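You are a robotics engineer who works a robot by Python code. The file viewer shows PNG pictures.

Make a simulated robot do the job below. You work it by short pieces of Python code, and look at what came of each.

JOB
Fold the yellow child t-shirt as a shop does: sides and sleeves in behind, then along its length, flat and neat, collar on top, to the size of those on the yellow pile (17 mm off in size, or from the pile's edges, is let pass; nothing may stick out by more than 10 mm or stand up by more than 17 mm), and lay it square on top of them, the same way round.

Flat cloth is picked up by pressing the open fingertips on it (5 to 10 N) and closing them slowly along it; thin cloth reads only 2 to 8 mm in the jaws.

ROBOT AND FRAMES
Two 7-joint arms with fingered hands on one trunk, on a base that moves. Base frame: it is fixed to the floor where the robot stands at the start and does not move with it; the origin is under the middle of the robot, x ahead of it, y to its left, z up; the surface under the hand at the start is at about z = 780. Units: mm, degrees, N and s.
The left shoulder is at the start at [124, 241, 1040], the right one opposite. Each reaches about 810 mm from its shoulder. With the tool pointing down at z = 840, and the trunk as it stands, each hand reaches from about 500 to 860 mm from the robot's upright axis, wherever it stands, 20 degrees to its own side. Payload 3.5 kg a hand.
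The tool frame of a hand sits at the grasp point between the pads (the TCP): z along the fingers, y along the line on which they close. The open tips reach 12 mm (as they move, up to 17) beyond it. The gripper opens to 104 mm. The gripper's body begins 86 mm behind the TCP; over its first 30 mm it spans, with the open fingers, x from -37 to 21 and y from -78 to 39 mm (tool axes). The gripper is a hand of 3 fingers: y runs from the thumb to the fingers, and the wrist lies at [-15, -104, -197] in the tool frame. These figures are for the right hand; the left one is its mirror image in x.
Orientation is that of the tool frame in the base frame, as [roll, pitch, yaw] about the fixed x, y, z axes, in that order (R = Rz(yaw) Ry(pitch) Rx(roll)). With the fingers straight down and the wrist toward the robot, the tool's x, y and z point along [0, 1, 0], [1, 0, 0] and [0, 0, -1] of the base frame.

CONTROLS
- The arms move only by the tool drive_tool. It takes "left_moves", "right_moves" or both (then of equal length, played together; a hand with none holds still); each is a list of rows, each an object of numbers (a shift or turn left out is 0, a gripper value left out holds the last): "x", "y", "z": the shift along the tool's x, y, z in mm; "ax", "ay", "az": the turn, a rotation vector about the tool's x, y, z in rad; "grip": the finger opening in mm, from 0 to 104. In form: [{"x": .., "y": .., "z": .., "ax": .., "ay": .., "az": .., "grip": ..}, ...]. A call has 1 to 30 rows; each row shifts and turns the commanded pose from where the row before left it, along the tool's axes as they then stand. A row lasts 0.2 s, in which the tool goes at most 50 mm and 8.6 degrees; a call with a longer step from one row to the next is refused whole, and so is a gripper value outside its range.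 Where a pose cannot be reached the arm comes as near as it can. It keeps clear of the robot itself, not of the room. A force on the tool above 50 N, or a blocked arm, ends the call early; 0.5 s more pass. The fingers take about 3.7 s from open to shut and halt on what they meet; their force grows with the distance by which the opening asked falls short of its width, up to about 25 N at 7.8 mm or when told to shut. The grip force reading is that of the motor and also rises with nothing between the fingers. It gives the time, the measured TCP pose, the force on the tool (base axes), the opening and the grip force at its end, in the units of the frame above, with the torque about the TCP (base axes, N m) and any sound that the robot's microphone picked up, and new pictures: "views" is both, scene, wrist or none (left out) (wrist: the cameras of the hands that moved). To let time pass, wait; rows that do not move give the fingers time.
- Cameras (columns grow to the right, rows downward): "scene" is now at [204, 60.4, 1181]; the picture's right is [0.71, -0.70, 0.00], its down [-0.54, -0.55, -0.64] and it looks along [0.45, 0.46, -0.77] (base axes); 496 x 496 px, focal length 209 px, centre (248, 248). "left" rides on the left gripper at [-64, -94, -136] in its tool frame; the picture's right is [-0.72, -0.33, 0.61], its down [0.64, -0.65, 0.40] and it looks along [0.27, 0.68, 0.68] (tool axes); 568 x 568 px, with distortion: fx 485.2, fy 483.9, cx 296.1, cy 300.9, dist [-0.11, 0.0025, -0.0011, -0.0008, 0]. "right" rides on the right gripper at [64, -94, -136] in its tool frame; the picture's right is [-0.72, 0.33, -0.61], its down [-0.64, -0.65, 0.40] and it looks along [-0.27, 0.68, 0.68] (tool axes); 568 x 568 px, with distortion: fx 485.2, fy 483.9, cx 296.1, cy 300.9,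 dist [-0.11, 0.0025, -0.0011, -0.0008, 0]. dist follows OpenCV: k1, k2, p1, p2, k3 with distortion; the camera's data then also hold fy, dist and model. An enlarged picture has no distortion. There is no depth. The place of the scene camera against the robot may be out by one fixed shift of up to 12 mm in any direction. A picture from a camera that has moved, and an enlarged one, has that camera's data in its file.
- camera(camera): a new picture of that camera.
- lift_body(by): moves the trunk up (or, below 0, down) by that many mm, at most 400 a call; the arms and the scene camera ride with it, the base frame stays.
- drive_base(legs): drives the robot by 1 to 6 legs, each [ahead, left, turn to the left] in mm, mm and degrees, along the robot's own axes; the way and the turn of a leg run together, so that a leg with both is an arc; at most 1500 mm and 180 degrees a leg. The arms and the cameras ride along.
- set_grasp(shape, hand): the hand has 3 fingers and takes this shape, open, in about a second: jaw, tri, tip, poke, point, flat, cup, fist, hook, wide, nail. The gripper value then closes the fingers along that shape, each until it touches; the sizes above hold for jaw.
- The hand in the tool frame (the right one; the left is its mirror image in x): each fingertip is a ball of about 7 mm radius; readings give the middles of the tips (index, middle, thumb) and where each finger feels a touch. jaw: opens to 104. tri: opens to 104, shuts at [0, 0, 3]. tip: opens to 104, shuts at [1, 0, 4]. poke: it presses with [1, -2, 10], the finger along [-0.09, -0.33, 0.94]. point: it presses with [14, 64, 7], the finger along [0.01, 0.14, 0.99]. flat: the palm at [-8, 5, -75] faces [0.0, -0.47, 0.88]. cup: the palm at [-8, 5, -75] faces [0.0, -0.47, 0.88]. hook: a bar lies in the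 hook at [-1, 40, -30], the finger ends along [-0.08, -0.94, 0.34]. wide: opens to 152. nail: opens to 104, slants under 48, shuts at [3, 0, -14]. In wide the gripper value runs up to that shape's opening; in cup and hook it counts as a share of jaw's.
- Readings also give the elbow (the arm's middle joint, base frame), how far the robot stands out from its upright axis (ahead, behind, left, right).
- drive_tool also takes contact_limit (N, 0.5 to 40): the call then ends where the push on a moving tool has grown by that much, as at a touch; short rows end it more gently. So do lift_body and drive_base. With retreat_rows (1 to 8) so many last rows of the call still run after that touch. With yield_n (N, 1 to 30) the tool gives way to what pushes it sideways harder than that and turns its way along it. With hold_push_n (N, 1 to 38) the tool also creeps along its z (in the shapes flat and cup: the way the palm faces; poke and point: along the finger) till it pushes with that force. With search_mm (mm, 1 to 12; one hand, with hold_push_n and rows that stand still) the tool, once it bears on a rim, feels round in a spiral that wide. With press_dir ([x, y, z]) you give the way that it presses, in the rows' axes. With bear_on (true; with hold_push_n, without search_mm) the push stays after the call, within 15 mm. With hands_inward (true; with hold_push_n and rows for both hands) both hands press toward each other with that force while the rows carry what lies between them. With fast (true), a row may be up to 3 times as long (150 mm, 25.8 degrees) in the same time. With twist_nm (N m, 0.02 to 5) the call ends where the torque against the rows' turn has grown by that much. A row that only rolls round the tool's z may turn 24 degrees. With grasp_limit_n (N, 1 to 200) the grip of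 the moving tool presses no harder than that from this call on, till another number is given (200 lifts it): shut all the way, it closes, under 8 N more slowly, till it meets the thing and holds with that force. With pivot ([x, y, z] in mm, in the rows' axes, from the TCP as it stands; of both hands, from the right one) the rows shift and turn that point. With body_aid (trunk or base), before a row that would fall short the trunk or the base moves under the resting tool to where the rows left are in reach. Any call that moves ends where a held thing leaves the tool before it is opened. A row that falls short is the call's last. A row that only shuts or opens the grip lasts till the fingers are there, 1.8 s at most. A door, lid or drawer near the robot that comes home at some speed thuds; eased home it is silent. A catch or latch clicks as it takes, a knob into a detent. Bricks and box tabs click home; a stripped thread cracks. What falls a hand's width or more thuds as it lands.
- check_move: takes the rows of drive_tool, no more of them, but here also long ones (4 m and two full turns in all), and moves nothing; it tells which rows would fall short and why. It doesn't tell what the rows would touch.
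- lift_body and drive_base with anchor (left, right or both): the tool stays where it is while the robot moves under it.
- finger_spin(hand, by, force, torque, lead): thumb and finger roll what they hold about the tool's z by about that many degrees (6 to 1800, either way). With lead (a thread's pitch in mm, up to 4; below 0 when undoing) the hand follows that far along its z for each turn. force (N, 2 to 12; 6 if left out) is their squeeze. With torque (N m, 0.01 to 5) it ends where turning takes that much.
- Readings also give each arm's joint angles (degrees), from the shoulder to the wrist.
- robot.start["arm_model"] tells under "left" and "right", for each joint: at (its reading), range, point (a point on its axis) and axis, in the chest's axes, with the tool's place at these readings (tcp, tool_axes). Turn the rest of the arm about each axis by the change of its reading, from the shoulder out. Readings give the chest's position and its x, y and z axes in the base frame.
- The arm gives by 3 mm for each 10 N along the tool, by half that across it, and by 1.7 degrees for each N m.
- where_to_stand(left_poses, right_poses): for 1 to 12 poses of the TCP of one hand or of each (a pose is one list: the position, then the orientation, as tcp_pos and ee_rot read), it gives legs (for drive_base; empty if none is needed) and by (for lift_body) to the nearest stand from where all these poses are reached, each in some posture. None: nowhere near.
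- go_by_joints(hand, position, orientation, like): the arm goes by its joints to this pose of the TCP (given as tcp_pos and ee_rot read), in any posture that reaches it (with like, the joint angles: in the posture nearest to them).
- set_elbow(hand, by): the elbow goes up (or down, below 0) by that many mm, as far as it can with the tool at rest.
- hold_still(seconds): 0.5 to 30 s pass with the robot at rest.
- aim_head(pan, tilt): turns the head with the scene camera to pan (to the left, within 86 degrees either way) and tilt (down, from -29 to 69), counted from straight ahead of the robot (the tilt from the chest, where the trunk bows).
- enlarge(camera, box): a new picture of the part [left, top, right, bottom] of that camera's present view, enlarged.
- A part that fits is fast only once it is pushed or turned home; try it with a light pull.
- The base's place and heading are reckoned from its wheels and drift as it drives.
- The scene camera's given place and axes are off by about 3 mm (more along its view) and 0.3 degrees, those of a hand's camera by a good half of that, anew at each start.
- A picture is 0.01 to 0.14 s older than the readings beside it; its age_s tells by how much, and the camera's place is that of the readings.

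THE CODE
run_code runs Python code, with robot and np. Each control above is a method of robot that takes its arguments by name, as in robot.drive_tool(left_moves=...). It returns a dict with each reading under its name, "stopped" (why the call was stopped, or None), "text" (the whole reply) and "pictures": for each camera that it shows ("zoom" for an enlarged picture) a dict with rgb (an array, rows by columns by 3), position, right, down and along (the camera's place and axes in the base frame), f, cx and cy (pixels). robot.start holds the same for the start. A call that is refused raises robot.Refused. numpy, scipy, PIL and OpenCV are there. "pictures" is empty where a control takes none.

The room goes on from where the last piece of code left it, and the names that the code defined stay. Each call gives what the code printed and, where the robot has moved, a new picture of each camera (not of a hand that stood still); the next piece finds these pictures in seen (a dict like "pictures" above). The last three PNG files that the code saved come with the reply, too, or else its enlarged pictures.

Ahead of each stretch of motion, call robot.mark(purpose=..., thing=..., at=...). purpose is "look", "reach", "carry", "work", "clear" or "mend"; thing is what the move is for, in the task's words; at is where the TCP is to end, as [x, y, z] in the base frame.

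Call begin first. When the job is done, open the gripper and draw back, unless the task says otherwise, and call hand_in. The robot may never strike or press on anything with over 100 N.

Request:
begin()

```text
The code runs in /workdir/runs/start0.
clock: 0.0
left_tcp_pos: [340.6, 453.3, 1078.9]
left_ee_rot: [179.9, -0.1, 89.9]
left_contact_force: [0.0, 0.0, 0.0]
left_ft_torque: [0.0, 0.0, 0.0]
left_finger_gap: 103.6
left_grip_force: 0.0
left_shape: jaw
left_fingertips: [[-5.8, 58.3, 2.7], [11.2, 58.9, 4.3], [0.6, -58.7, 2.2]]
left_joint angles: [-52.8, 80.6, 129.5, 118.4, 103.8, -108.6, 22.2]
left_elbow: [92.0, 542.0, 1047.0]
right_tcp_pos: [478.3, 55.4, 1103.2]
right_ee_rot: [179.9, 0.0, 90.1]
right_contact_force: [0.0, 0.0, 0.0]
right_ft_torque: [0.0, 0.0, 0.0]
right_finger_gap: 103.6
right_grip_force: 0.2
right_shape: jaw
right_fingertips: [[6.5, 58.0, 3.3], [-12.0, 58.9, 3.5], [0.3, -59.7, 2.0]]
right_joint angles: [147.2, 3.7, -83.0, 88.0, 93.0, -97.3, 84.6]
right_elbow: [352.0, -232.0, 1238.0]
trunk travel left (down, up): [-140.0, 614.0]
robot x, y, heading: [-0.3, -1.1, 0.2]
stands out: [550.0, 240.0, 600.0, 300.0]
chest position: [104.6, 0.0, 1045.6]
chest axes: [[0.9569, 0.0, -0.2904], [0.0, 1.0, 0.0], [0.2904, 0.0, 0.9569]]
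head pan, tilt: [45.5, 50.0]
at 0 s; pictures: scene, right, left
```

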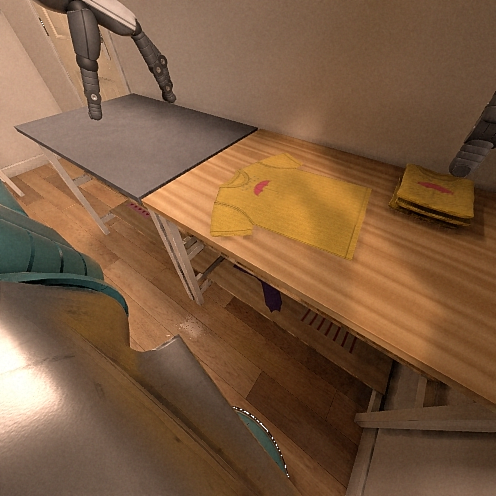

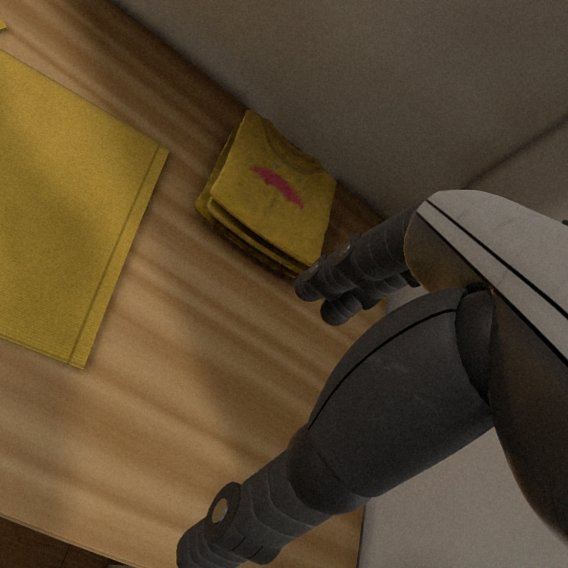

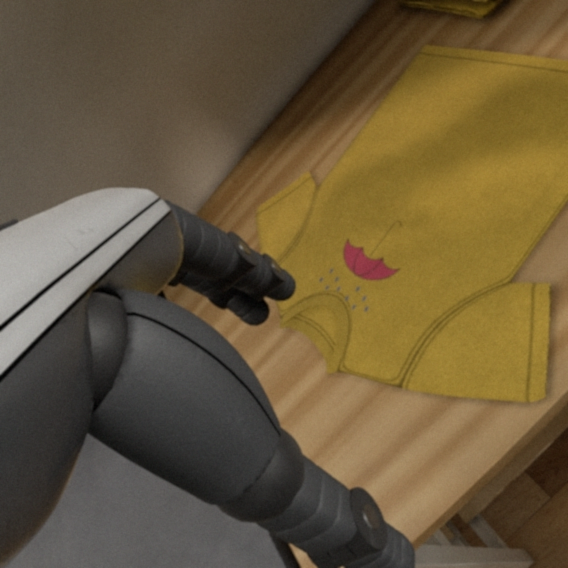

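```python
import numpy as np, cv2
from PIL import Image
print(robot.start.keys())
for k,v in robot.start['pictures'].items():
    print(k,{kk:(vv if kk!='rgb' else vv.shape) for kk,vv in v.items()})
print(robot.start['arm_model'])
z1=robot.enlarge(camera='scene',box=[195,120,385,310])
z2=robot.enlarge(camera='scene',box=[380,145,490,255])
z3=robot.enlarge(camera='right',box=[175,95,375,295])
for z in (z1,z2,z3):
    p=z['pictures']['zoom']; print({kk:(vv if kk!='rgb' else vv.shape) for kk,vv in p.items()})
```

```text
dict_keys(['stopped', 'text', 'clock', 'left_tcp_pos', 'left_ee_rot', 'left_contact_force', 'left_ft_torque', 'left_finger_gap', 'left_grip_force', 'left_shape', 'left_fingertips', 'left_joint angles', 'left_elbow', 'right_tcp_pos', 'right_ee_rot', 'right_contact_force', 'right_ft_torque', 'right_finger_gap', 'right_grip_force', 'right_shape', 'right_fingertips', 'right_joint angles', 'right_elbow', 'trunk travel left (down, up)', 'robot x, y, heading', 'stands out', 'chest position', 'chest axes', 'head pan, tilt', 'pictures', 'arm_model'])
scene {'position': array([ 204. ,   60.4, 1181. ]), 'right': array([ 0.7134, -0.7008,  0.    ]), 'down': array([-0.537 , -0.5466, -0.6425]), 'along': array([ 0.4503,  0.4584, -0.7662]), 'f': 209.2, 'cx': 248.0, 'cy': 248.0, 'age_s': 0.033, 'rgb': (496, 496, 3)}
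right {'position': array([ 383.9,  119.1, 1239.2]), 'right': array([ 0.3263, -0.718 ,  0.6149]), 'down': array([-0.6514, -0.6422, -0.4041]), 'along': array([ 0.685 , -0.2687, -0.6772]), 'f': 485.2, 'cx': 296.1, 'cy': 300.9, 'fy': 483.9, 'dist': array([-0.11  ,  0.0025, -0.0011, -0.0008,  0.    ]), 'model': 'radial', 'age_s': 0.029, 'rgb': (568, 568, 3)}
left {'position': array([ 246.2,  389.6, 1214. ]), 'right': array([-0.3256, -0.7188, -0.6142]), 'down': array([-0.6513,  0.6415, -0.4054]), 'along': array([ 0.6854,  0.2681, -0.677 ]), 'f': 485.2, 'cx': 296.1, 'cy': 300.9, 'fy': 483.9, 'dist': array([-0.11  ,  0.0025, -0.0011, -0.0008,  0.    ]), 'model': 'radial', 'age_s': 0.025, 'rgb': (568, 568, 3)}
{'left': {'at': [-52.79, 80.64, 129.45, 118.44, 103.81, -108.62, 22.18], 'range': [[-66.0, 170.0], [-23.0, 147.0], [-147.0, 147.0], [2.0, 144.0], [-164.0, 164.0], [-115.0, 115.0], [-172.0, 172.0]], 'point': [[20.0, 173.5, 0.0], [20.0, 240.5, 0.0], [8.3, 329.8, -8.9], [-12.7, 541.7, -1.9], [10.0, 536.3, 88.8], [58.7, 468.3, 258.6], [103.2, 468.3, 226.2]], 'axis': [[0.0, -1.0, 0.0], [0.6048, 0.0, -0.7964], [0.1296, -0.9867, 0.0984], [0.9663, 0.1034, -0.2357], [-0.2573, 0.3593, -0.897], [-0.2228, -0.9253, -0.3068], [-0.8089, -0.0001, 0.5879]], 'slides': [False, False, False, False, False, False, False], 'tcp': [216.2, 453.3, 100.4], 'tool_axes': [[0.001, 1.0, 0.0016], [0.9563, -0.0014, 0.2922], [0.2923, 0.0012, -0.9563]]}, 'right': {'at': [147.16, 3.74, -83.02, 88.0, 92.98, -97.28, 84.57], 'range': [[-66.0, 170.0], [-23.0, 147.0], [-147.0, 147.0], [2.0, 144.0], [-164.0, 164.0], [-115.0, 115.0], [-172.0, 172.0]], 'point': [[20.0, -173.5, 0.0], [20.0, -240.5, 0.0], [69.0, -246.4, 75.9], [181.3, -231.8, 256.3], [192.6, -146.6, 293.6], [183.5, 40.3, 321.9], [228.0, 40.3, 289.5]],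 'axis': [[0.0, -1.0, 0.0], [0.8402, 0.0, -0.5422], [0.5411, -0.0653, 0.8384], [-0.8383, -0.1212, 0.5316], [-0.048, 0.9876, 0.1496], [0.586, -0.0934, 0.8049], [0.8085, 0.0, -0.5886]], 'slides': [False, False, False, False, False, False, False], 'tcp': [340.9, 55.4, 163.7], 'tool_axes': [[-0.0007, 1.0, -0.0009], [0.9566, 0.0009, 0.2915], [0.2915, -0.0006, -0.9566]]}}
{'position': array([ 204. ,   60.4, 1181. ]), 'right': array([ 0.7134, -0.7008,  0.    ]), 'down': array([-0.537 , -0.5466, -0.6425]), 'along': array([ 0.4503,  0.4584, -0.7662]), 'f': 546.2, 'cx': 138.4, 'cy': 334.1, 'age_s': 0.033, 'rgb': (496, 496, 3)}
{'position': array([ 204. ,   60.4, 1181. ]), 'right': array([ 0.7134, -0.7008,  0.    ]), 'down': array([-0.537 , -0.5466, -0.6425]), 'along': array([ 0.4503,  0.4584, -0.7662]), 'f': 943.4, 'cx': -595.2, 'cy': 464.4, 'age_s': 0.033, 'rgb': (496, 496, 3)}
{'position': array([ 383.9,  119.1, 1239.2]), 'right': array([ 0.3263, -0.718 ,  0.6149]), 'down': array([-0.6514, -0.6422, -0.4041]), 'along': array([ 0.685 , -0.2687, -0.6772]), 'f': 1337.9, 'cx': 343.8, 'cy': 584.3, 'age_s': 0.029, 'rgb': (568, 568, 3)}
at 0 s; pictures: 002_zoom.png, 003_zoom.png, 004_zoom.png
```

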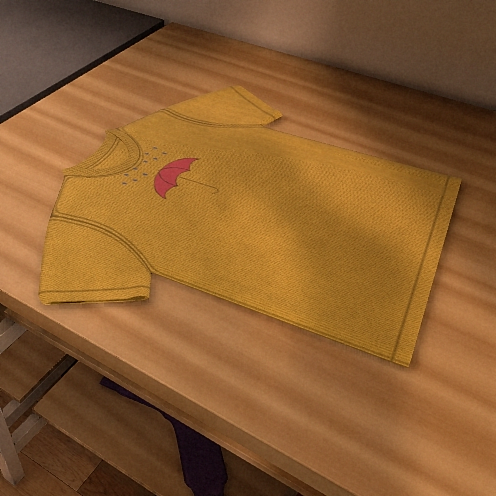

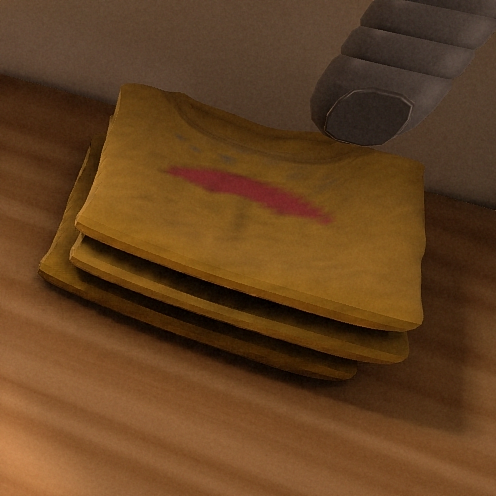

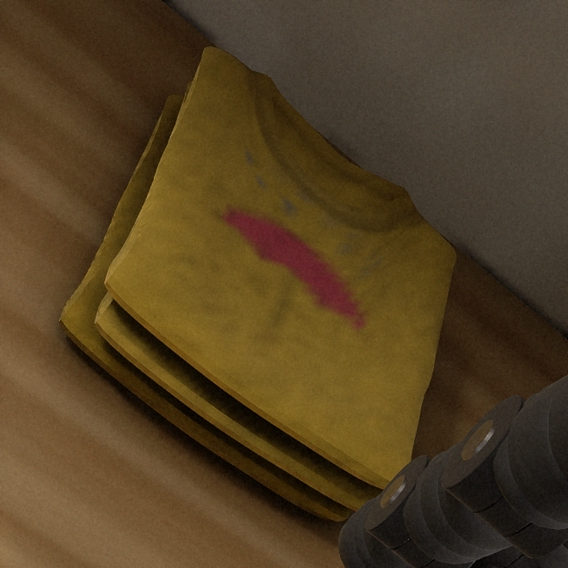

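```python
def proj(p,P):
    P=np.asarray(P,float); d=P-np.asarray(p['position'])
    x=d@np.asarray(p['right']); y=d@np.asarray(p['down']); z=d@np.asarray(p['along'])
    z=np.where(z<1,np.nan,z)
    x=x/z;y=y/z
    if p.get('dist') is not None:
        k1,k2,p1,p2,k3=p['dist']; r2=x*x+y*y
        s=1+k1*r2+k2*r2*r2+k3*r2**3
        xd=x*s+2*p1*x*y+p2*(r2+2*x*x); yd=y*s+p1*(r2+2*y*y)+2*p2*x*y
        xd=np.where(r2>1.6,np.nan,xd)
        x,y=xd,yd
    return np.stack([p['cx']+p['f']*x,p['cy']+p.get('fy',p['f'])*y],-1)
def ray(p,uv):
    u,v=uv; x=(u-p['cx'])/p['f']; y=(v-p['cy'])/p.get('fy',p['f'])
    if p.get('dist') is not None:
        K=np.array([[p['f'],0,p['cx']],[0,p['fy'],p['cy']],[0,0,1]])
        x,y=cv2.undistortPoints(np.array([[[u,v]]],float),K,np.array(p['dist']))[0,0]
    d=x*np.asarray(p['right'])+y*np.asarray(p['down'])+np.asarray(p['along'])
    return np.asarray(p['position'],float),d/np.linalg.norm(d)
def onz(p,uv,z=780):
    o,d=ray(p,uv); return o+d*(z-o[2])/d[2]
def tri(obs):
    A=np.zeros((3,3));b=np.zeros(3);rs=[]
    for p,uv in obs:
        o,d=ray(p,uv);M=np.eye(3)-np.outer(d,d);A+=M;b+=M@o;rs.append((o,M))
    X=np.linalg.solve(A,b)
    return X,[float(np.linalg.norm(M@(X-o))) for o,M in rs]
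def ortho(p,xr,yr,z=780,s=1.0,grid=50,gain=1.0):
    # image: up = +x, left = +y
    xs=np.arange(xr[1],xr[0],-1/s); ys=np.arange(yr[1],yr[0],-1/s)
    X,Y=np.meshgrid(xs,ys,indexing='ij')
    uv=proj(p,np.stack([X,Y,np.full_like(X,z)],-1))
    uv=np.nan_to_num(uv,nan=-10).astype(np.float32)
    im=cv2.remap(np.ascontiguousarray(p['rgb']).astype(np.uint8),uv[...,0],uv[...,1],cv2.INTER_CUBIC)
    im=np.clip(im*gain,0,255).astype(np.uint8)
    if grid:
        ov=im.copy()
        for x in range(int(np.ceil(xr[0]/grid))*grid,int(xr[1]),grid):
            r=int(round((xr[1]-x)*s)); cv2.line(ov,(0,r),(im.shape[1],r),(0,255,255),1); cv2.putText(im,str(x),(2,r-2),0,0.4,(255,255,255),1);cv2.putText(ov,str(x),(2,r-2),0,0.4,(255,255,255),1)
        for y in range(int(np.ceil(yr[0]/grid))*grid,int(yr[1]),grid):
            c=int(round((yr[1]-y)*s)); cv2.line(ov,(c,0),(c,im.shape[0]),(0,255,255),1); cv2.putText(im,str(y),(c+2,12),0,0.4,(255,255,255),1);cv2.putText(ov,str(y),(c+2,12),0,0.4,(255,255,255),1)
        im=cv2.addWeighted(im,0.7,ov,0.3,0)
    return im
def save(im,n): Image.fromarray(im).save(n)
S0=robot.start['pictures']
Z1,Z2,Z3=[z['pictures']['zoom'] for z in (z1,z2,z3)]
save(ortho(S0['scene'],(200,1000),(-300,1000),s=0.8,grid=100),'a.png')
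save(ortho(S0['left'],(300,900),(-100,700),s=1.2,gain=1.3),'b.png')
save(ortho(S0['right'],(300,950),(-250,500),s=1.2,gain=1.5),'c.png')
```

```text
at 0 s; pictures: a.png, b.png, c.png
```

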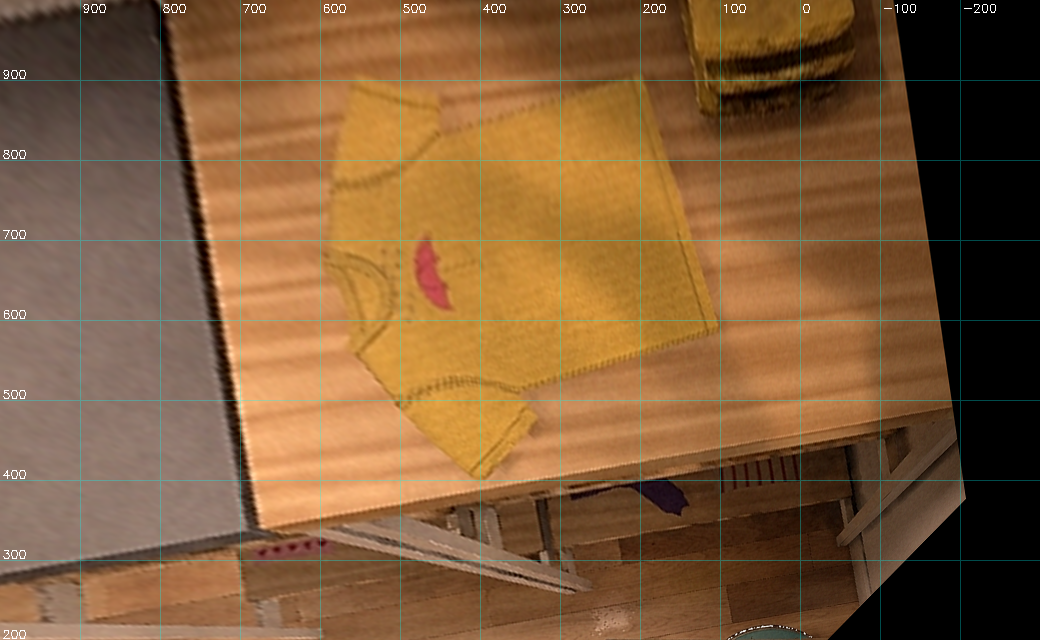

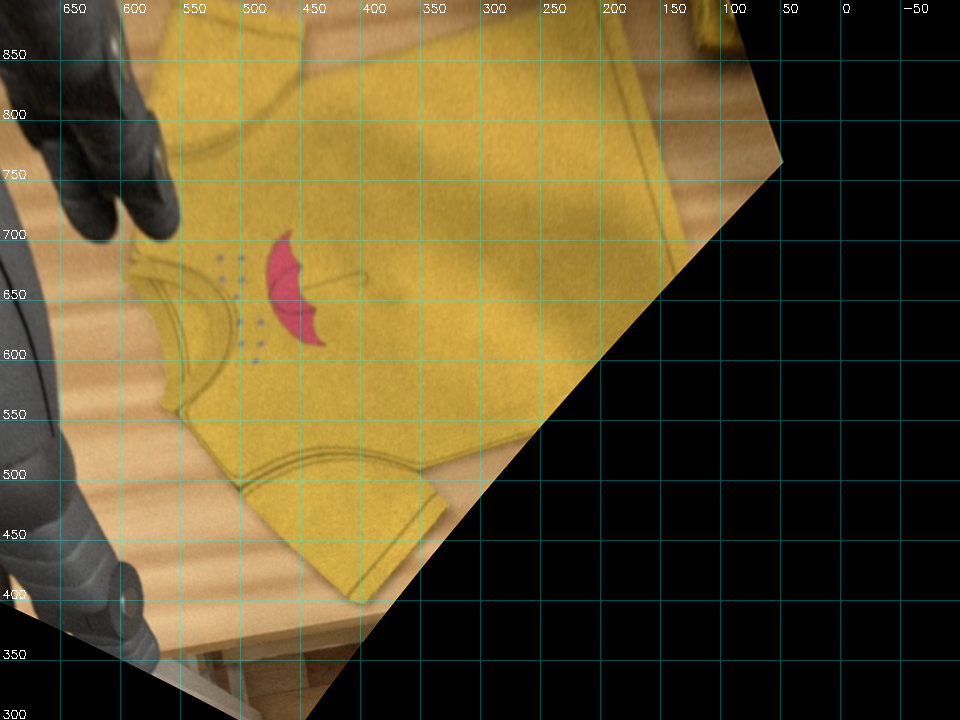

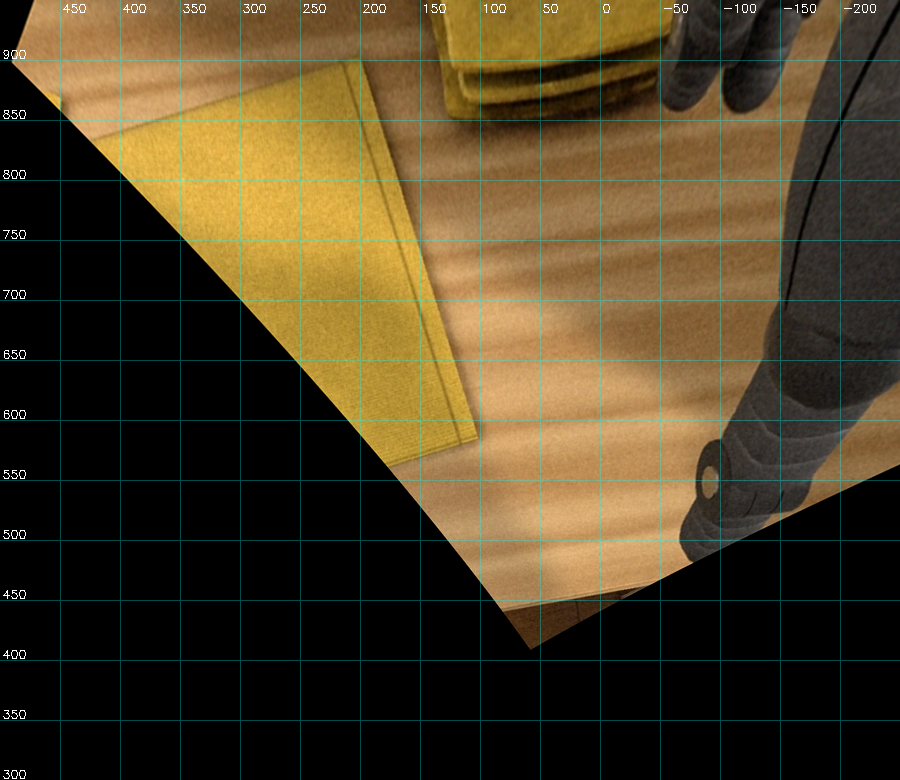

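```python
for n,a,b in [('FL',(122,84),(207,46)),('FR',(424,163),(456,255)),('NL',(76,224),(106,281)),('umbL',(162,169),(222,214)),('umbR',(335,222),(365,326)),('botNL',(38,267),(60,319)),('midNL',(70,256),(96,320))]:
    X,e=tri([(Z2,a),(Z3,b)]);print(n,X.round(1),np.round(e,1))
# shirt corners
print('hem near',tri([(Z1,(410,367)),(S0['right'],(84,369))]))
print('hem far',tri([(Z1,(461,179)),(S0['right'],(168,150)),(S0['left'],(424,45))]))
print('sleeve',tri([(Z1,(40,303)),(S0['left'],(546,402))]))
za=robot.enlarge(camera='left',box=[240,150,568,478])['pictures']['zoom']
zb=robot.enlarge(camera='left',box=[380,0,530,150])['pictures']['zoom']
zc=robot.enlarge(camera='scene',box=[200,140,310,250])['pictures']['zoom']
```

```text
FL [1019.3  160.9  838.4] [2.1 2.1]
FR [1048.5  -12.9  839.7] [2.2 2.2]
NL [841.6 120.  829.4] [1.9 1.9]
umbL [920.3 101.7 840.8] [1. 1.]
umbR [945.2   9.6 834.9] [2.4 2.4]
botNL [839.4 124.3 795.1] [1.5 1.5]
midNL [837.8 112.2 811.3] [1.6 1.6]
hem near (array([584.77027297,  99.71331086, 783.79202447]), [1.3939482613364316, 1.3939482613364729])
hem far (array([892.85972481, 197.38560909, 789.31574706]), [2.829507623601332, 3.0178657513538787, 2.3951571555730746])
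sleeve (array([394.94235326, 398.22117126, 780.45593861]), [2.2946009812882795, 2.294600981288307])
at 0 s; pictures: 005_zoom.png, 006_zoom.png, 007_zoom.png
```

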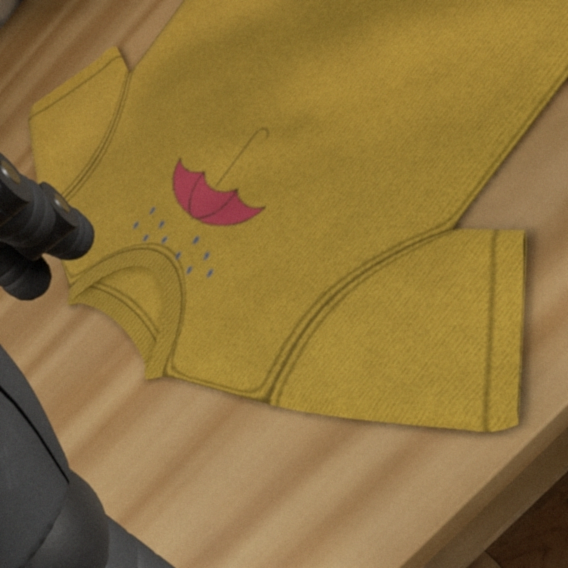

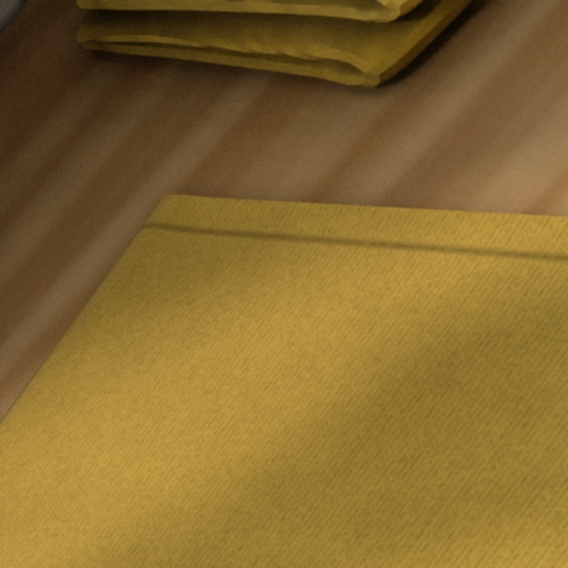

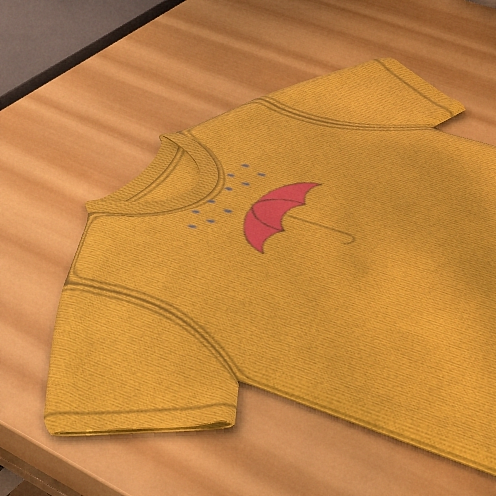

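```python
Z2=robot.enlarge(camera='scene',box=[385,150,480,245])['pictures']['zoom']
a=ortho(Z2,(790,1090),(-100,200),z=836,s=2,gain=1.6); b=ortho(Z3,(790,1090),(-100,200),z=836,s=2,gain=2.0)
save(np.hstack([a,b]),'a.png')
zd=robot.enlarge(camera='left',box=[395,0,515,120])['pictures']['zoom']
save(np.clip(cv2.resize(zd['rgb'][:150],None,fx=2,fy=2,interpolation=cv2.INTER_CUBIC)*2.0,0,255).astype(np.uint8),'b.png')
ze=robot.enlarge(camera='right',box=[185,105,305,225])['pictures']['zoom']
save(np.clip(cv2.resize(ze['rgb'],None,fx=1.5,fy=1.5,interpolation=cv2.INTER_CUBIC)*2.2,0,255).astype(np.uint8),'c.png')
print(onz(zb,(378,85),783),onz(zb,(80,45),783))
```

```text
[855.12287112 119.88768093 783.        ] [1054.15986173  151.30255092  783.        ]
at 0 s; pictures: a.png, b.png, c.png
```

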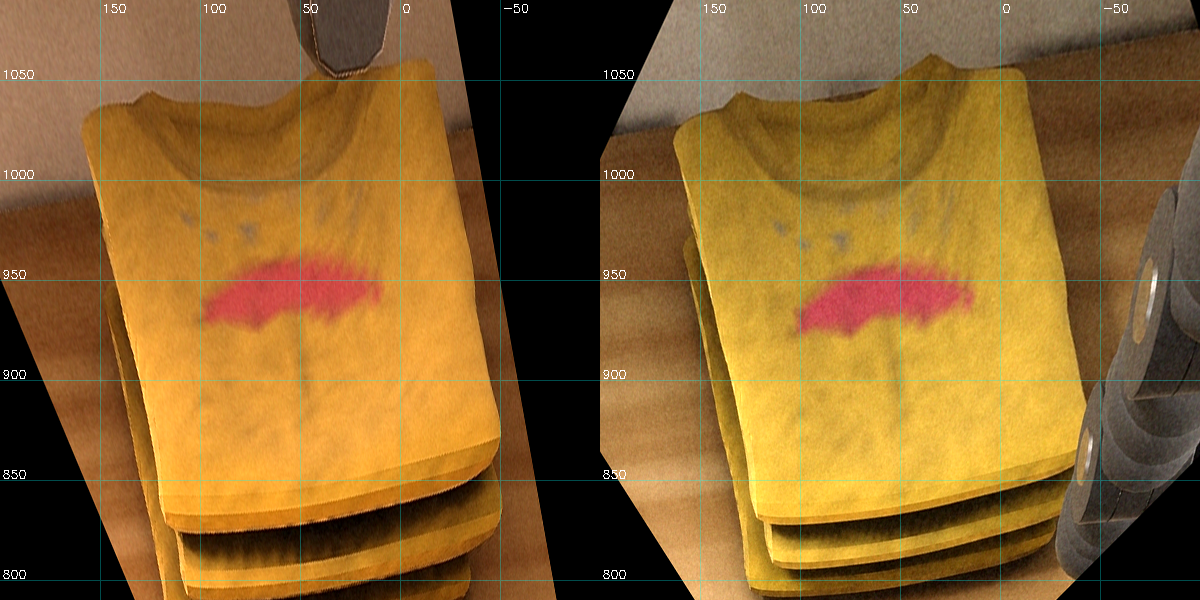

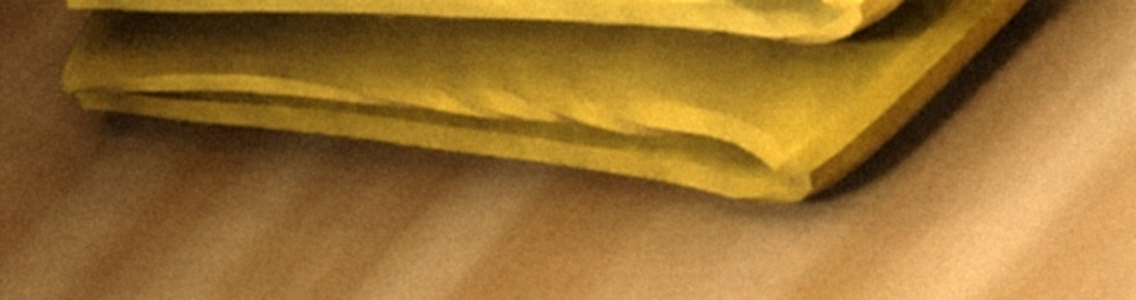

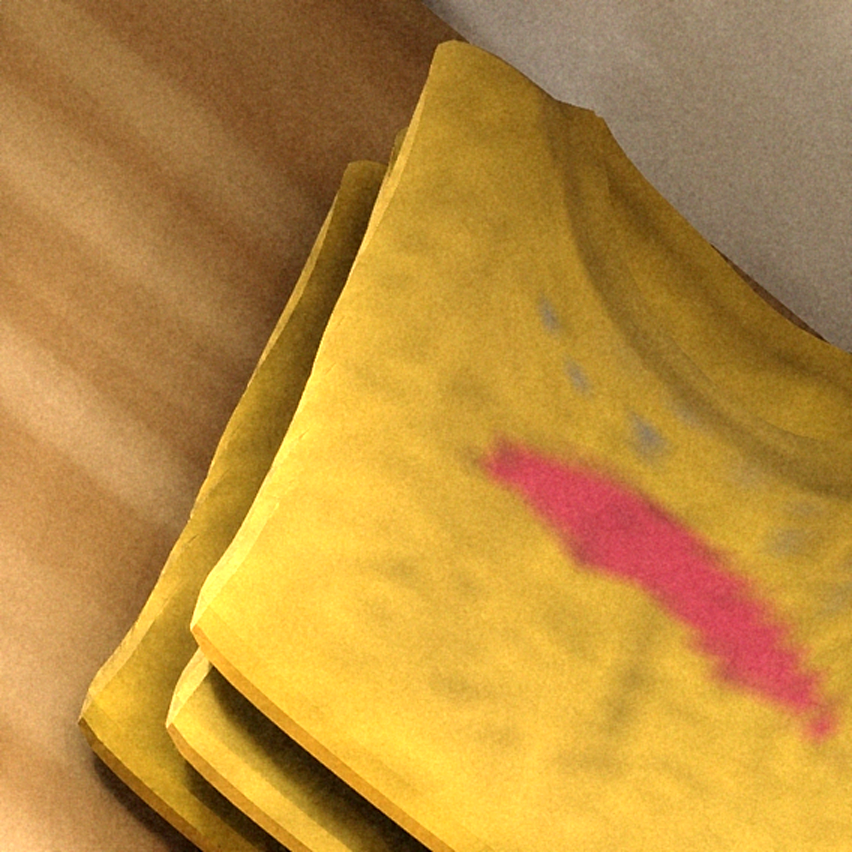

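```python
robot.mark(purpose='look',thing='table and yellow pile',at=[478,55,1103])
r=robot.aim_head(pan=-5,tilt=52)
print(r['text'])
H1=r['pictures']['scene']
save(ortho(H1,(100,1200),(-900,800),s=0.6,grid=100),'a.png')
save(ortho(H1,(-100,1200),(-900,800),z=0,s=0.6,grid=100,gain=1.5),'b.png')
```

```text
clock: 1.6
left_tcp_pos: [340.6, 453.3, 1078.9]
left_ee_rot: [179.9, -0.1, 89.9]
left_contact_force: [0.0, -0.1, 0.1]
left_ft_torque: [0.0, 0.01, 0.0]
left_finger_gap: 103.6
left_grip_force: 0.1
left_shape: jaw
left_fingertips: [[-5.8, 58.3, 2.7], [11.2, 58.9, 4.3], [0.6, -58.7, 2.2]]
left_joint angles: [-52.8, 80.6, 129.5, 118.4, 103.8, -108.6, 22.2]
left_elbow: [92.0, 542.0, 1047.0]
right_tcp_pos: [478.3, 55.4, 1103.2]
right_ee_rot: [179.9, 0.0, 90.1]
right_contact_force: [0.3, -0.2, -0.2]
right_ft_torque: [0.02, 0.03, 0.02]
right_finger_gap: 103.6
right_grip_force: 0.0
right_shape: jaw
right_fingertips: [[6.5, 58.0, 3.3], [-12.0, 58.9, 3.5], [0.3, -59.7, 2.0]]
right_joint angles: [147.2, 3.7, -83.0, 88.0, 93.0, -97.3, 84.6]
right_elbow: [352.0, -232.0, 1238.0]
trunk travel left (down, up): [-140.0, 614.0]
robot x, y, heading: [-0.3, -1.1, 0.2]
stands out: [550.0, 240.0, 600.0, 300.0]
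chest position: [104.6, 0.0, 1045.6]
chest axes: [[0.9569, 0.0, -0.2904], [0.0, 1.0, 0.0], [0.2904, 0.0, 0.9569]]
head pan, tilt: [-5.0, 52.1]
at 2 s; pictures: scene, a.png, b.png
```

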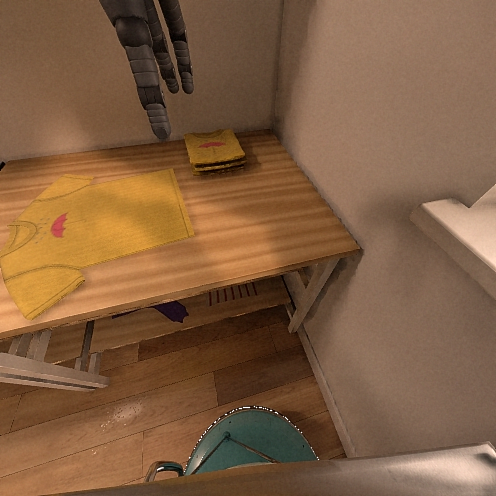

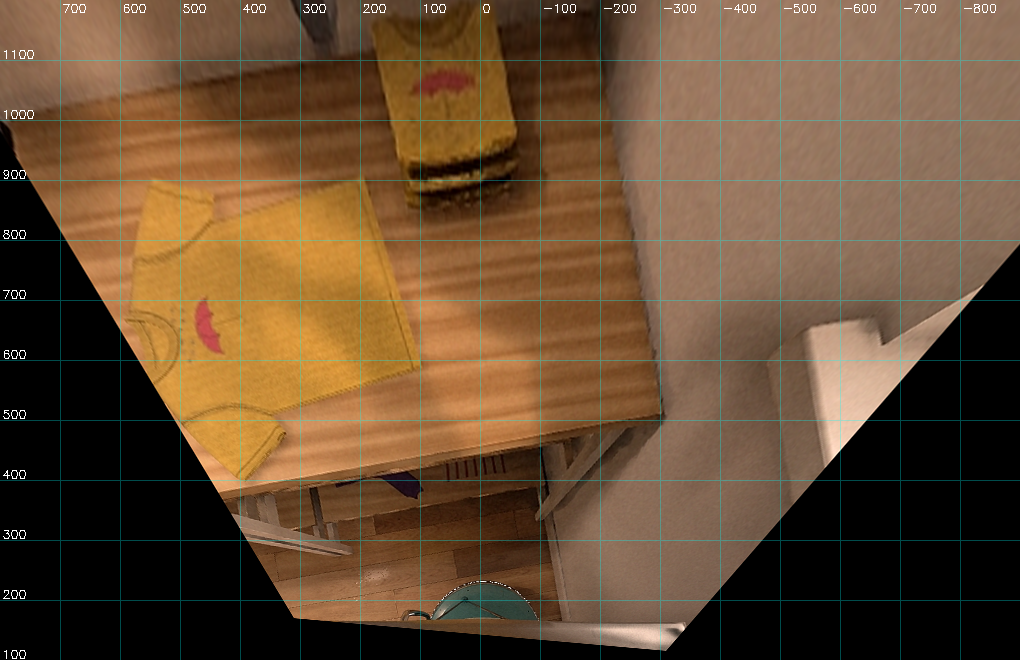

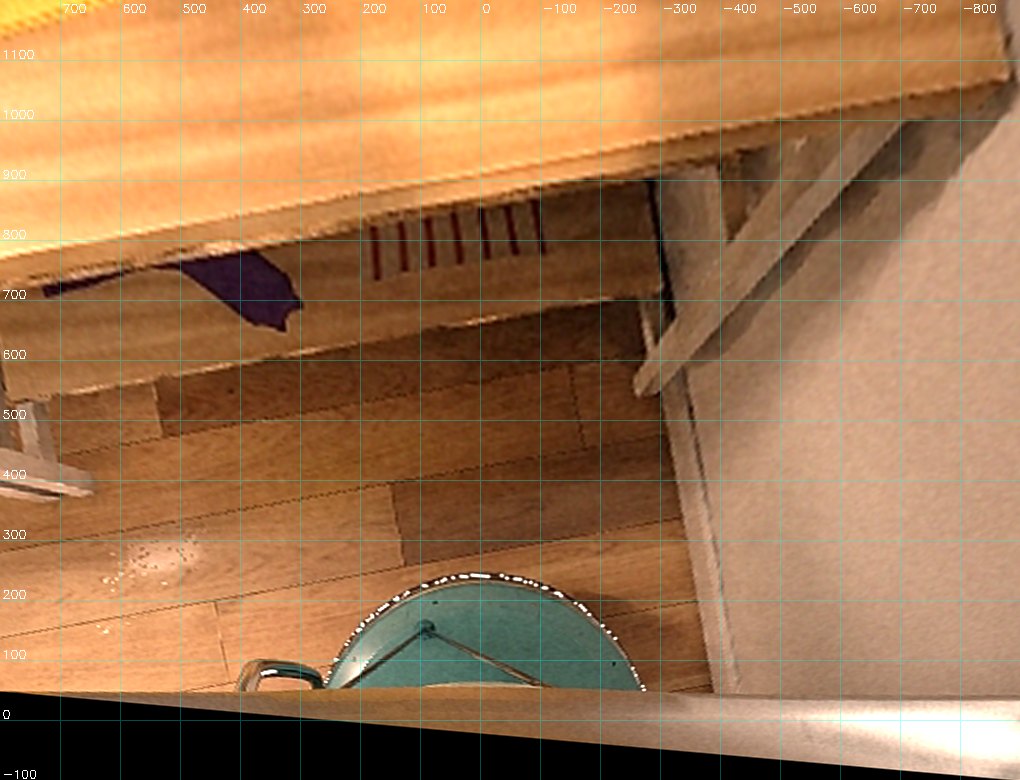

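```python
Zp=robot.enlarge(camera='scene',box=[172,110,255,193])['pictures']['zoom']
q1=robot.enlarge(camera='scene',box=[15,255,98,338])['pictures']['zoom']
q2=robot.enlarge(camera='right',box=[40,290,135,385])['pictures']['zoom']
def big(p,g=1.5,f=1.6): return np.clip(cv2.resize(p['rgb'],None,fx=f,fy=f,interpolation=cv2.INTER_CUBIC)*g,0,255).astype(np.uint8)
save(big(Zp,1.6,2),'a.png');save(big(q1,1.2),'b.png');save(big(q2,1.6),'c.png')
print(H1['position'],H1['along'])
```

```text
[ 226.7   -7.2 1178. ] [ 0.612  -0.0537 -0.789 ]
at 2 s; pictures: a.png, b.png, c.png
```

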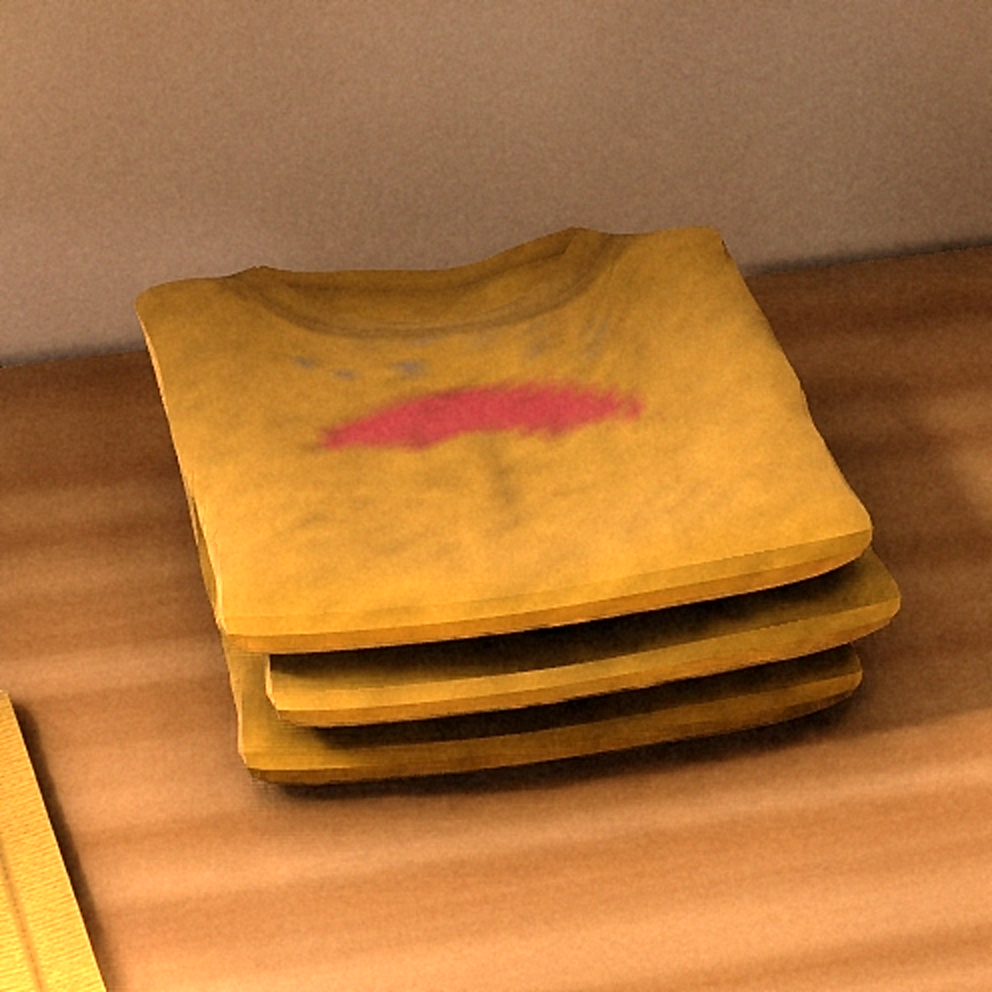

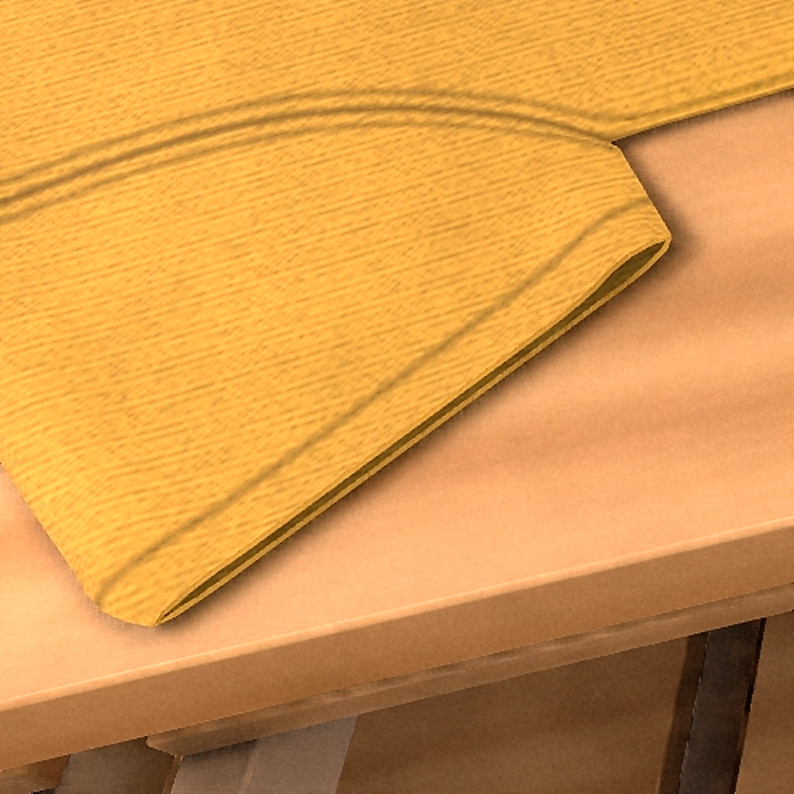

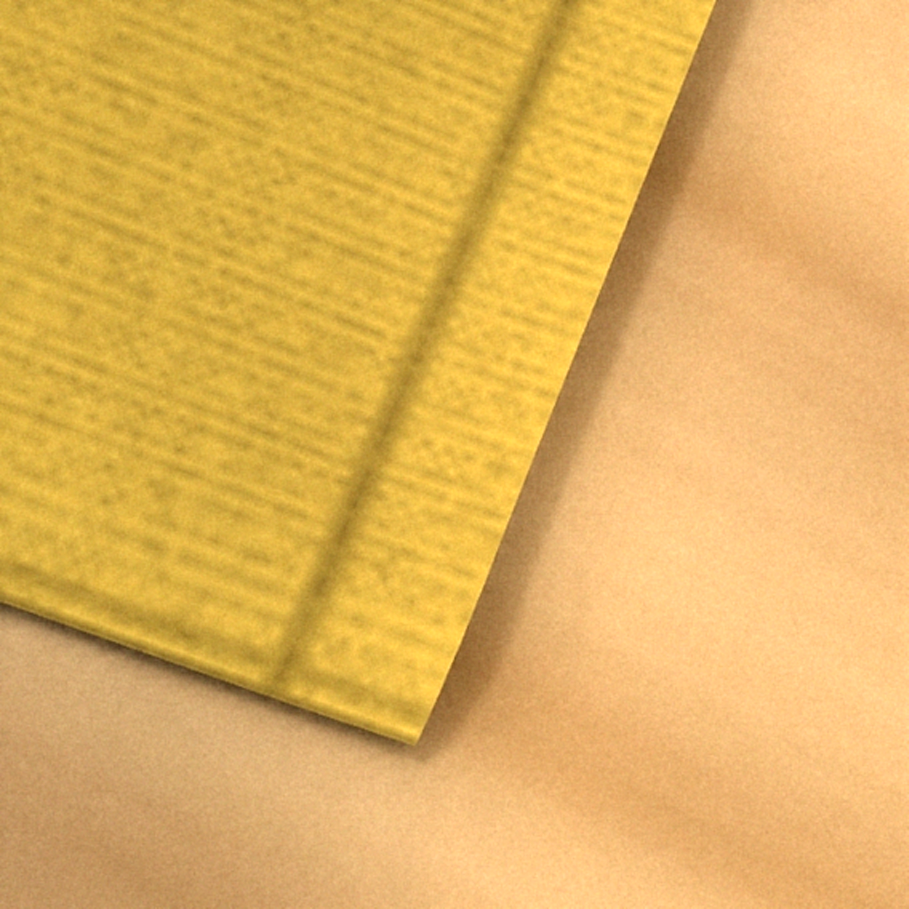

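```python
from scipy.spatial.transform import Rotation as Rot, Slerp
from scipy.optimize import least_squares
np.set_printoptions(suppress=True,precision=1,linewidth=150)
# table edge
e1=onz(q1,np.array((0,708))/1.6,780); e2=onz(q1,np.array((793,521))/1.6,780); e3=onz(H1,(361,249),780); print(e1,e2,e3)
print('edge heading',np.degrees(np.arctan2(*(e1-e3)[[1,0]]))-90)
for n,uv,z in [('botNL',(243,760),789),('botNR',(862,680),789),('topNL',(220,625),831),('topNR',(872,528),831),('topFL',(136,298),838),('topFR',(720,228),838),('cL',(260,265),838),('cR',(578,227),838)]:
    print(n,onz(Zp,np.array(uv)/2,z))
# shirt landmarks (left camera zoom za)
L={}
for n,uv in dict(collarN=(146,379),collarF=(70,303),neckN=(166,376),shN=(271,404),slvTopN=(505,432),slvTopN2=(518,425),slvBotN=(526,231),pitN=(457,228),slvTopF=(31,108),slvBotF=(117,47),pitF=(131,72),umbN=(265,208),umbF=(180,158)).items():
    L[n]=onz(za,uv,783)[:2]
L['hemN']=onz(q2,np.array((418,744))/1.6,783)[:2]
L['hemF']=onz(S0['right'],(168,150),783)[:2]
print('hemF left',onz(zb,(166,196),783))
hm=(L['hemN']+L['hemF'])/2; cm=(L['collarN']+L['collarF'])/2
ax=(cm-hm)/np.linalg.norm(cm-hm); lat=np.array([ax[1],-ax[0]])
print(hm,cm,np.degrees(np.arctan2(ax[1],ax[0])),np.linalg.norm(cm-hm))
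for n,p in L.items(): print(n,p,'along %.0f lat %.0f'%((p-hm)@ax,(p-hm)@lat))
```

```text
[383.7 412.3 780. ] [408.9 272.4 780. ] [ 508.6 -304.5  780. ]
edge heading 9.890497582717401
botNL [850.5 120.2 789. ]
botNR [875.2 -51.  789. ]
topNL [845.4 117.  831. ]
topNR [879.3 -54.6 831. ]
topFL [1018.1  154.   838. ]
topFR [1050.3  -21.   838. ]
cL [1037.   118.8  838. ]
cR [1054.8   22.7  838. ]
hemF left [906.1 194.  783. ]
[740.4 151.1] [612.4 580.9] 106.58272804956663 448.4945773655066
collarN [560.2 565.9] along 449 lat -54
collarF [664.7 596. ] along 448 lat 54
neckN [551.5 551.6] along 438 lat -67
shN [486.5 498.9] along 406 lat -144
slvTopN [395.7 403.8] along 341 lat -258
slvTopN2 [395.  396.8] along 334 lat -261
slvBotN [476.4 326.5] along 243 lat -203
pitN [503.9 350.3] along 258 lat -170
slvTopF [901.5 548.8] along 335 lat 268
slvBotF [872.7 445.5] along 244 lat 211
pitF [829.8 448.6] along 260 lat 171
umbN [608.7 429.3] along 304 lat -47
umbF [704.1 457.3] along 304 lat 53
hemN [583.4 101.4] along -3 lat -165
hemF [897.5 200.8] along 3 lat 165
at 2 s; pictures: none, as the robot has not moved
```

```python
TH=np.radians(9.9); TO=np.array([508.6,-304.5])
U=np.array([np.cos(TH),np.sin(TH)]); V=np.array([-U[1],U[0]])
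def t2b(u,v,z=None):
    p=TO+u*U+v*V
    return p if z is None else np.array([p[0],p[1],z])
def b2t(p):
    d=np.asarray(p)[:2]-TO; return np.array([d@U,d@V])
AM=robot.start['arm_model']
def fk(hand,q):
    m=AM[hand]; R=np.eye(3); t=np.zeros(3); pts=[]
    for i in range(7):
        p=np.array(m['point'][i]); a=np.array(m['axis'][i]); a=a/np.linalg.norm(a)
        pts.append(R@p+t)
        Ri=Rot.from_rotvec(a*np.radians(q[i]-m['at'][i])).as_matrix()
        t=R@(p-Ri@p)+t; R=R@Ri
    return R@np.array(m['tcp'])+t, R@np.array(m['tool_axes']).T, np.array(pts)
CH0=(np.array([104.6,0,1045.6]),np.array([[0.9569,0,-0.2904],[0,1,0],[0.2904,0,0.9569]]).T)
def chest_at(u,v,hd,ch=CH0):
    Rz=Rot.from_euler('z',hd+9.9,degrees=True).as_matrix()
    return t2b(u,v,0)+Rz@ch[0], Rz@ch[1]
def toolR(yaw,tilt=0,roll=0):
    # yaw: heading (base deg) of tool y; tilt>0: fingers point toward the heading; roll>0: fingers point to the left of it
    R0=np.array([[0,1,0],[1,0,0],[0,0,-1]],float).T
    return Rot.from_euler('z',yaw,degrees=True).as_matrix()@Rot.from_euler('y',-tilt,degrees=True).as_matrix()@Rot.from_euler('x',roll,degrees=True).as_matrix()@R0
print(toolR(0,30)[:,2],toolR(0,0,30)[:,2])
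def ik(hand,P,R,ch,q0,ez=None,w=0.02):
    lo,hi=np.array(AM[hand]['range']).T
    Pc=ch[1].T@(P-ch[0]); Rc=ch[1].T@R
    def f(q):
        p,r,pts=fk(hand,q)
        e=[p-Pc,300*Rot.from_matrix(r@Rc.T).as_rotvec(),w*(q-q0)]
        if ez is not None: e.append([0.05*((ch[1]@pts[3]+ch[0])[2]-ez)])
        return np.concatenate(e)
    s=least_squares(f,np.clip(q0,lo+2.1,hi-2.1),bounds=(lo+2,hi-2),max_nfev=60)
    p,r,pts=fk(hand,s.x)
    return s.x,np.linalg.norm(p-Pc)+300*np.linalg.norm(Rot.from_matrix(r@Rc.T).as_rotvec()),pts@ch[1].T+ch[0]
QL=np.array(AM['left']['at']);QR=np.array(AM['right']['at'])
print('robot',b2t([0,0]))
W2=94
def shirt(al,la): return hm+al*ax+la*lat
gL=shirt(405,-W2+1.5); gR=shirt(22,-W2+1.5); print(gL,gR,b2t(gL),b2t(gR))
ch=chest_at(*b2t([0,0]),-9.9)
for h,g,q in (('left',gL,QL),('right',gR,QR)):
    for ez in (None,950,1050,1200):
        q1_,e,pts=ik(h,np.array([*g,790]),toolR(16.6),ch,q,ez)
        print(h,ez,q1_,round(e,1),pts[3])
def pose6(P,R): return [*map(float,P),*map(float,Rot.from_matrix(R).as_euler('xyz',degrees=True))]
print(robot.where_to_stand(left_poses=[pose6([*gL,790],toolR(16.6))],right_poses=[pose6([*gR,790],toolR(16.6))])['text'])
pl=[pose6(t2b(585,348,1060),toolR(9.9-15,35)),pose6(t2b(410,348,850),toolR(9.9-15,35))]
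pr=[pose6(t2b(585,212,1060),toolR(9.9+15,35)),pose6(t2b(410,212,850),toolR(9.9+15,35))]
print(robot.where_to_stand(left_poses=pl,right_poses=pr)['text'])
```

```text
[ 0.5  0.  -0.9] [ 0.   0.5 -0.9]
robot [-448.7  387.4]
[536.2 512.9] [645.5 145.8] [167.7 800.4] [212.3 420. ]
left None [-64.   91.5  70.8 103.5  63.5 -50.1  42.5] 0.0 [ 159.7  541.3 1036. ]
left 950 [-64.   91.5  70.8 103.5  63.5 -50.1  42.5] 0.1 [ 159.7  541.3 1036. ]
left 1050 [-64.   91.5  70.8 103.5  63.5 -50.1  42.5] 0.0 [ 159.7  541.3 1036. ]
left 1200 [-11.  126.6 -14.1 103.5  64.4 -14.3  73.9] 0.1 [ 229.8  486.8 1180.8]
right None [ 108.6  -15.5 -106.7   50.8   69.6  -55.8   61.5] 0.0 [ 407.2 -133.7 1039.9]
right 950 [ 88.4 -16.4 -67.8  50.8  32.3 -72.2  46.8] 0.1 [ 394.4 -130.   960.5]
right 1050 [ 110.8  -16.2 -111.2   50.8   74.1  -53.5   62.4] 0.0 [ 405.9 -130.7 1048.9]
right 1200 [ 119.8  -21.  -130.    51.2   94.2  -42.9   64.2] 0.9 [ 394.6 -112.  1083.1]
legs: [[75.0, 75.0, 0.0]]
by: 0.0
legs: [[300.0, 75.0, 0.0]]
by: 100.0
at 2 s; pictures: scene
```

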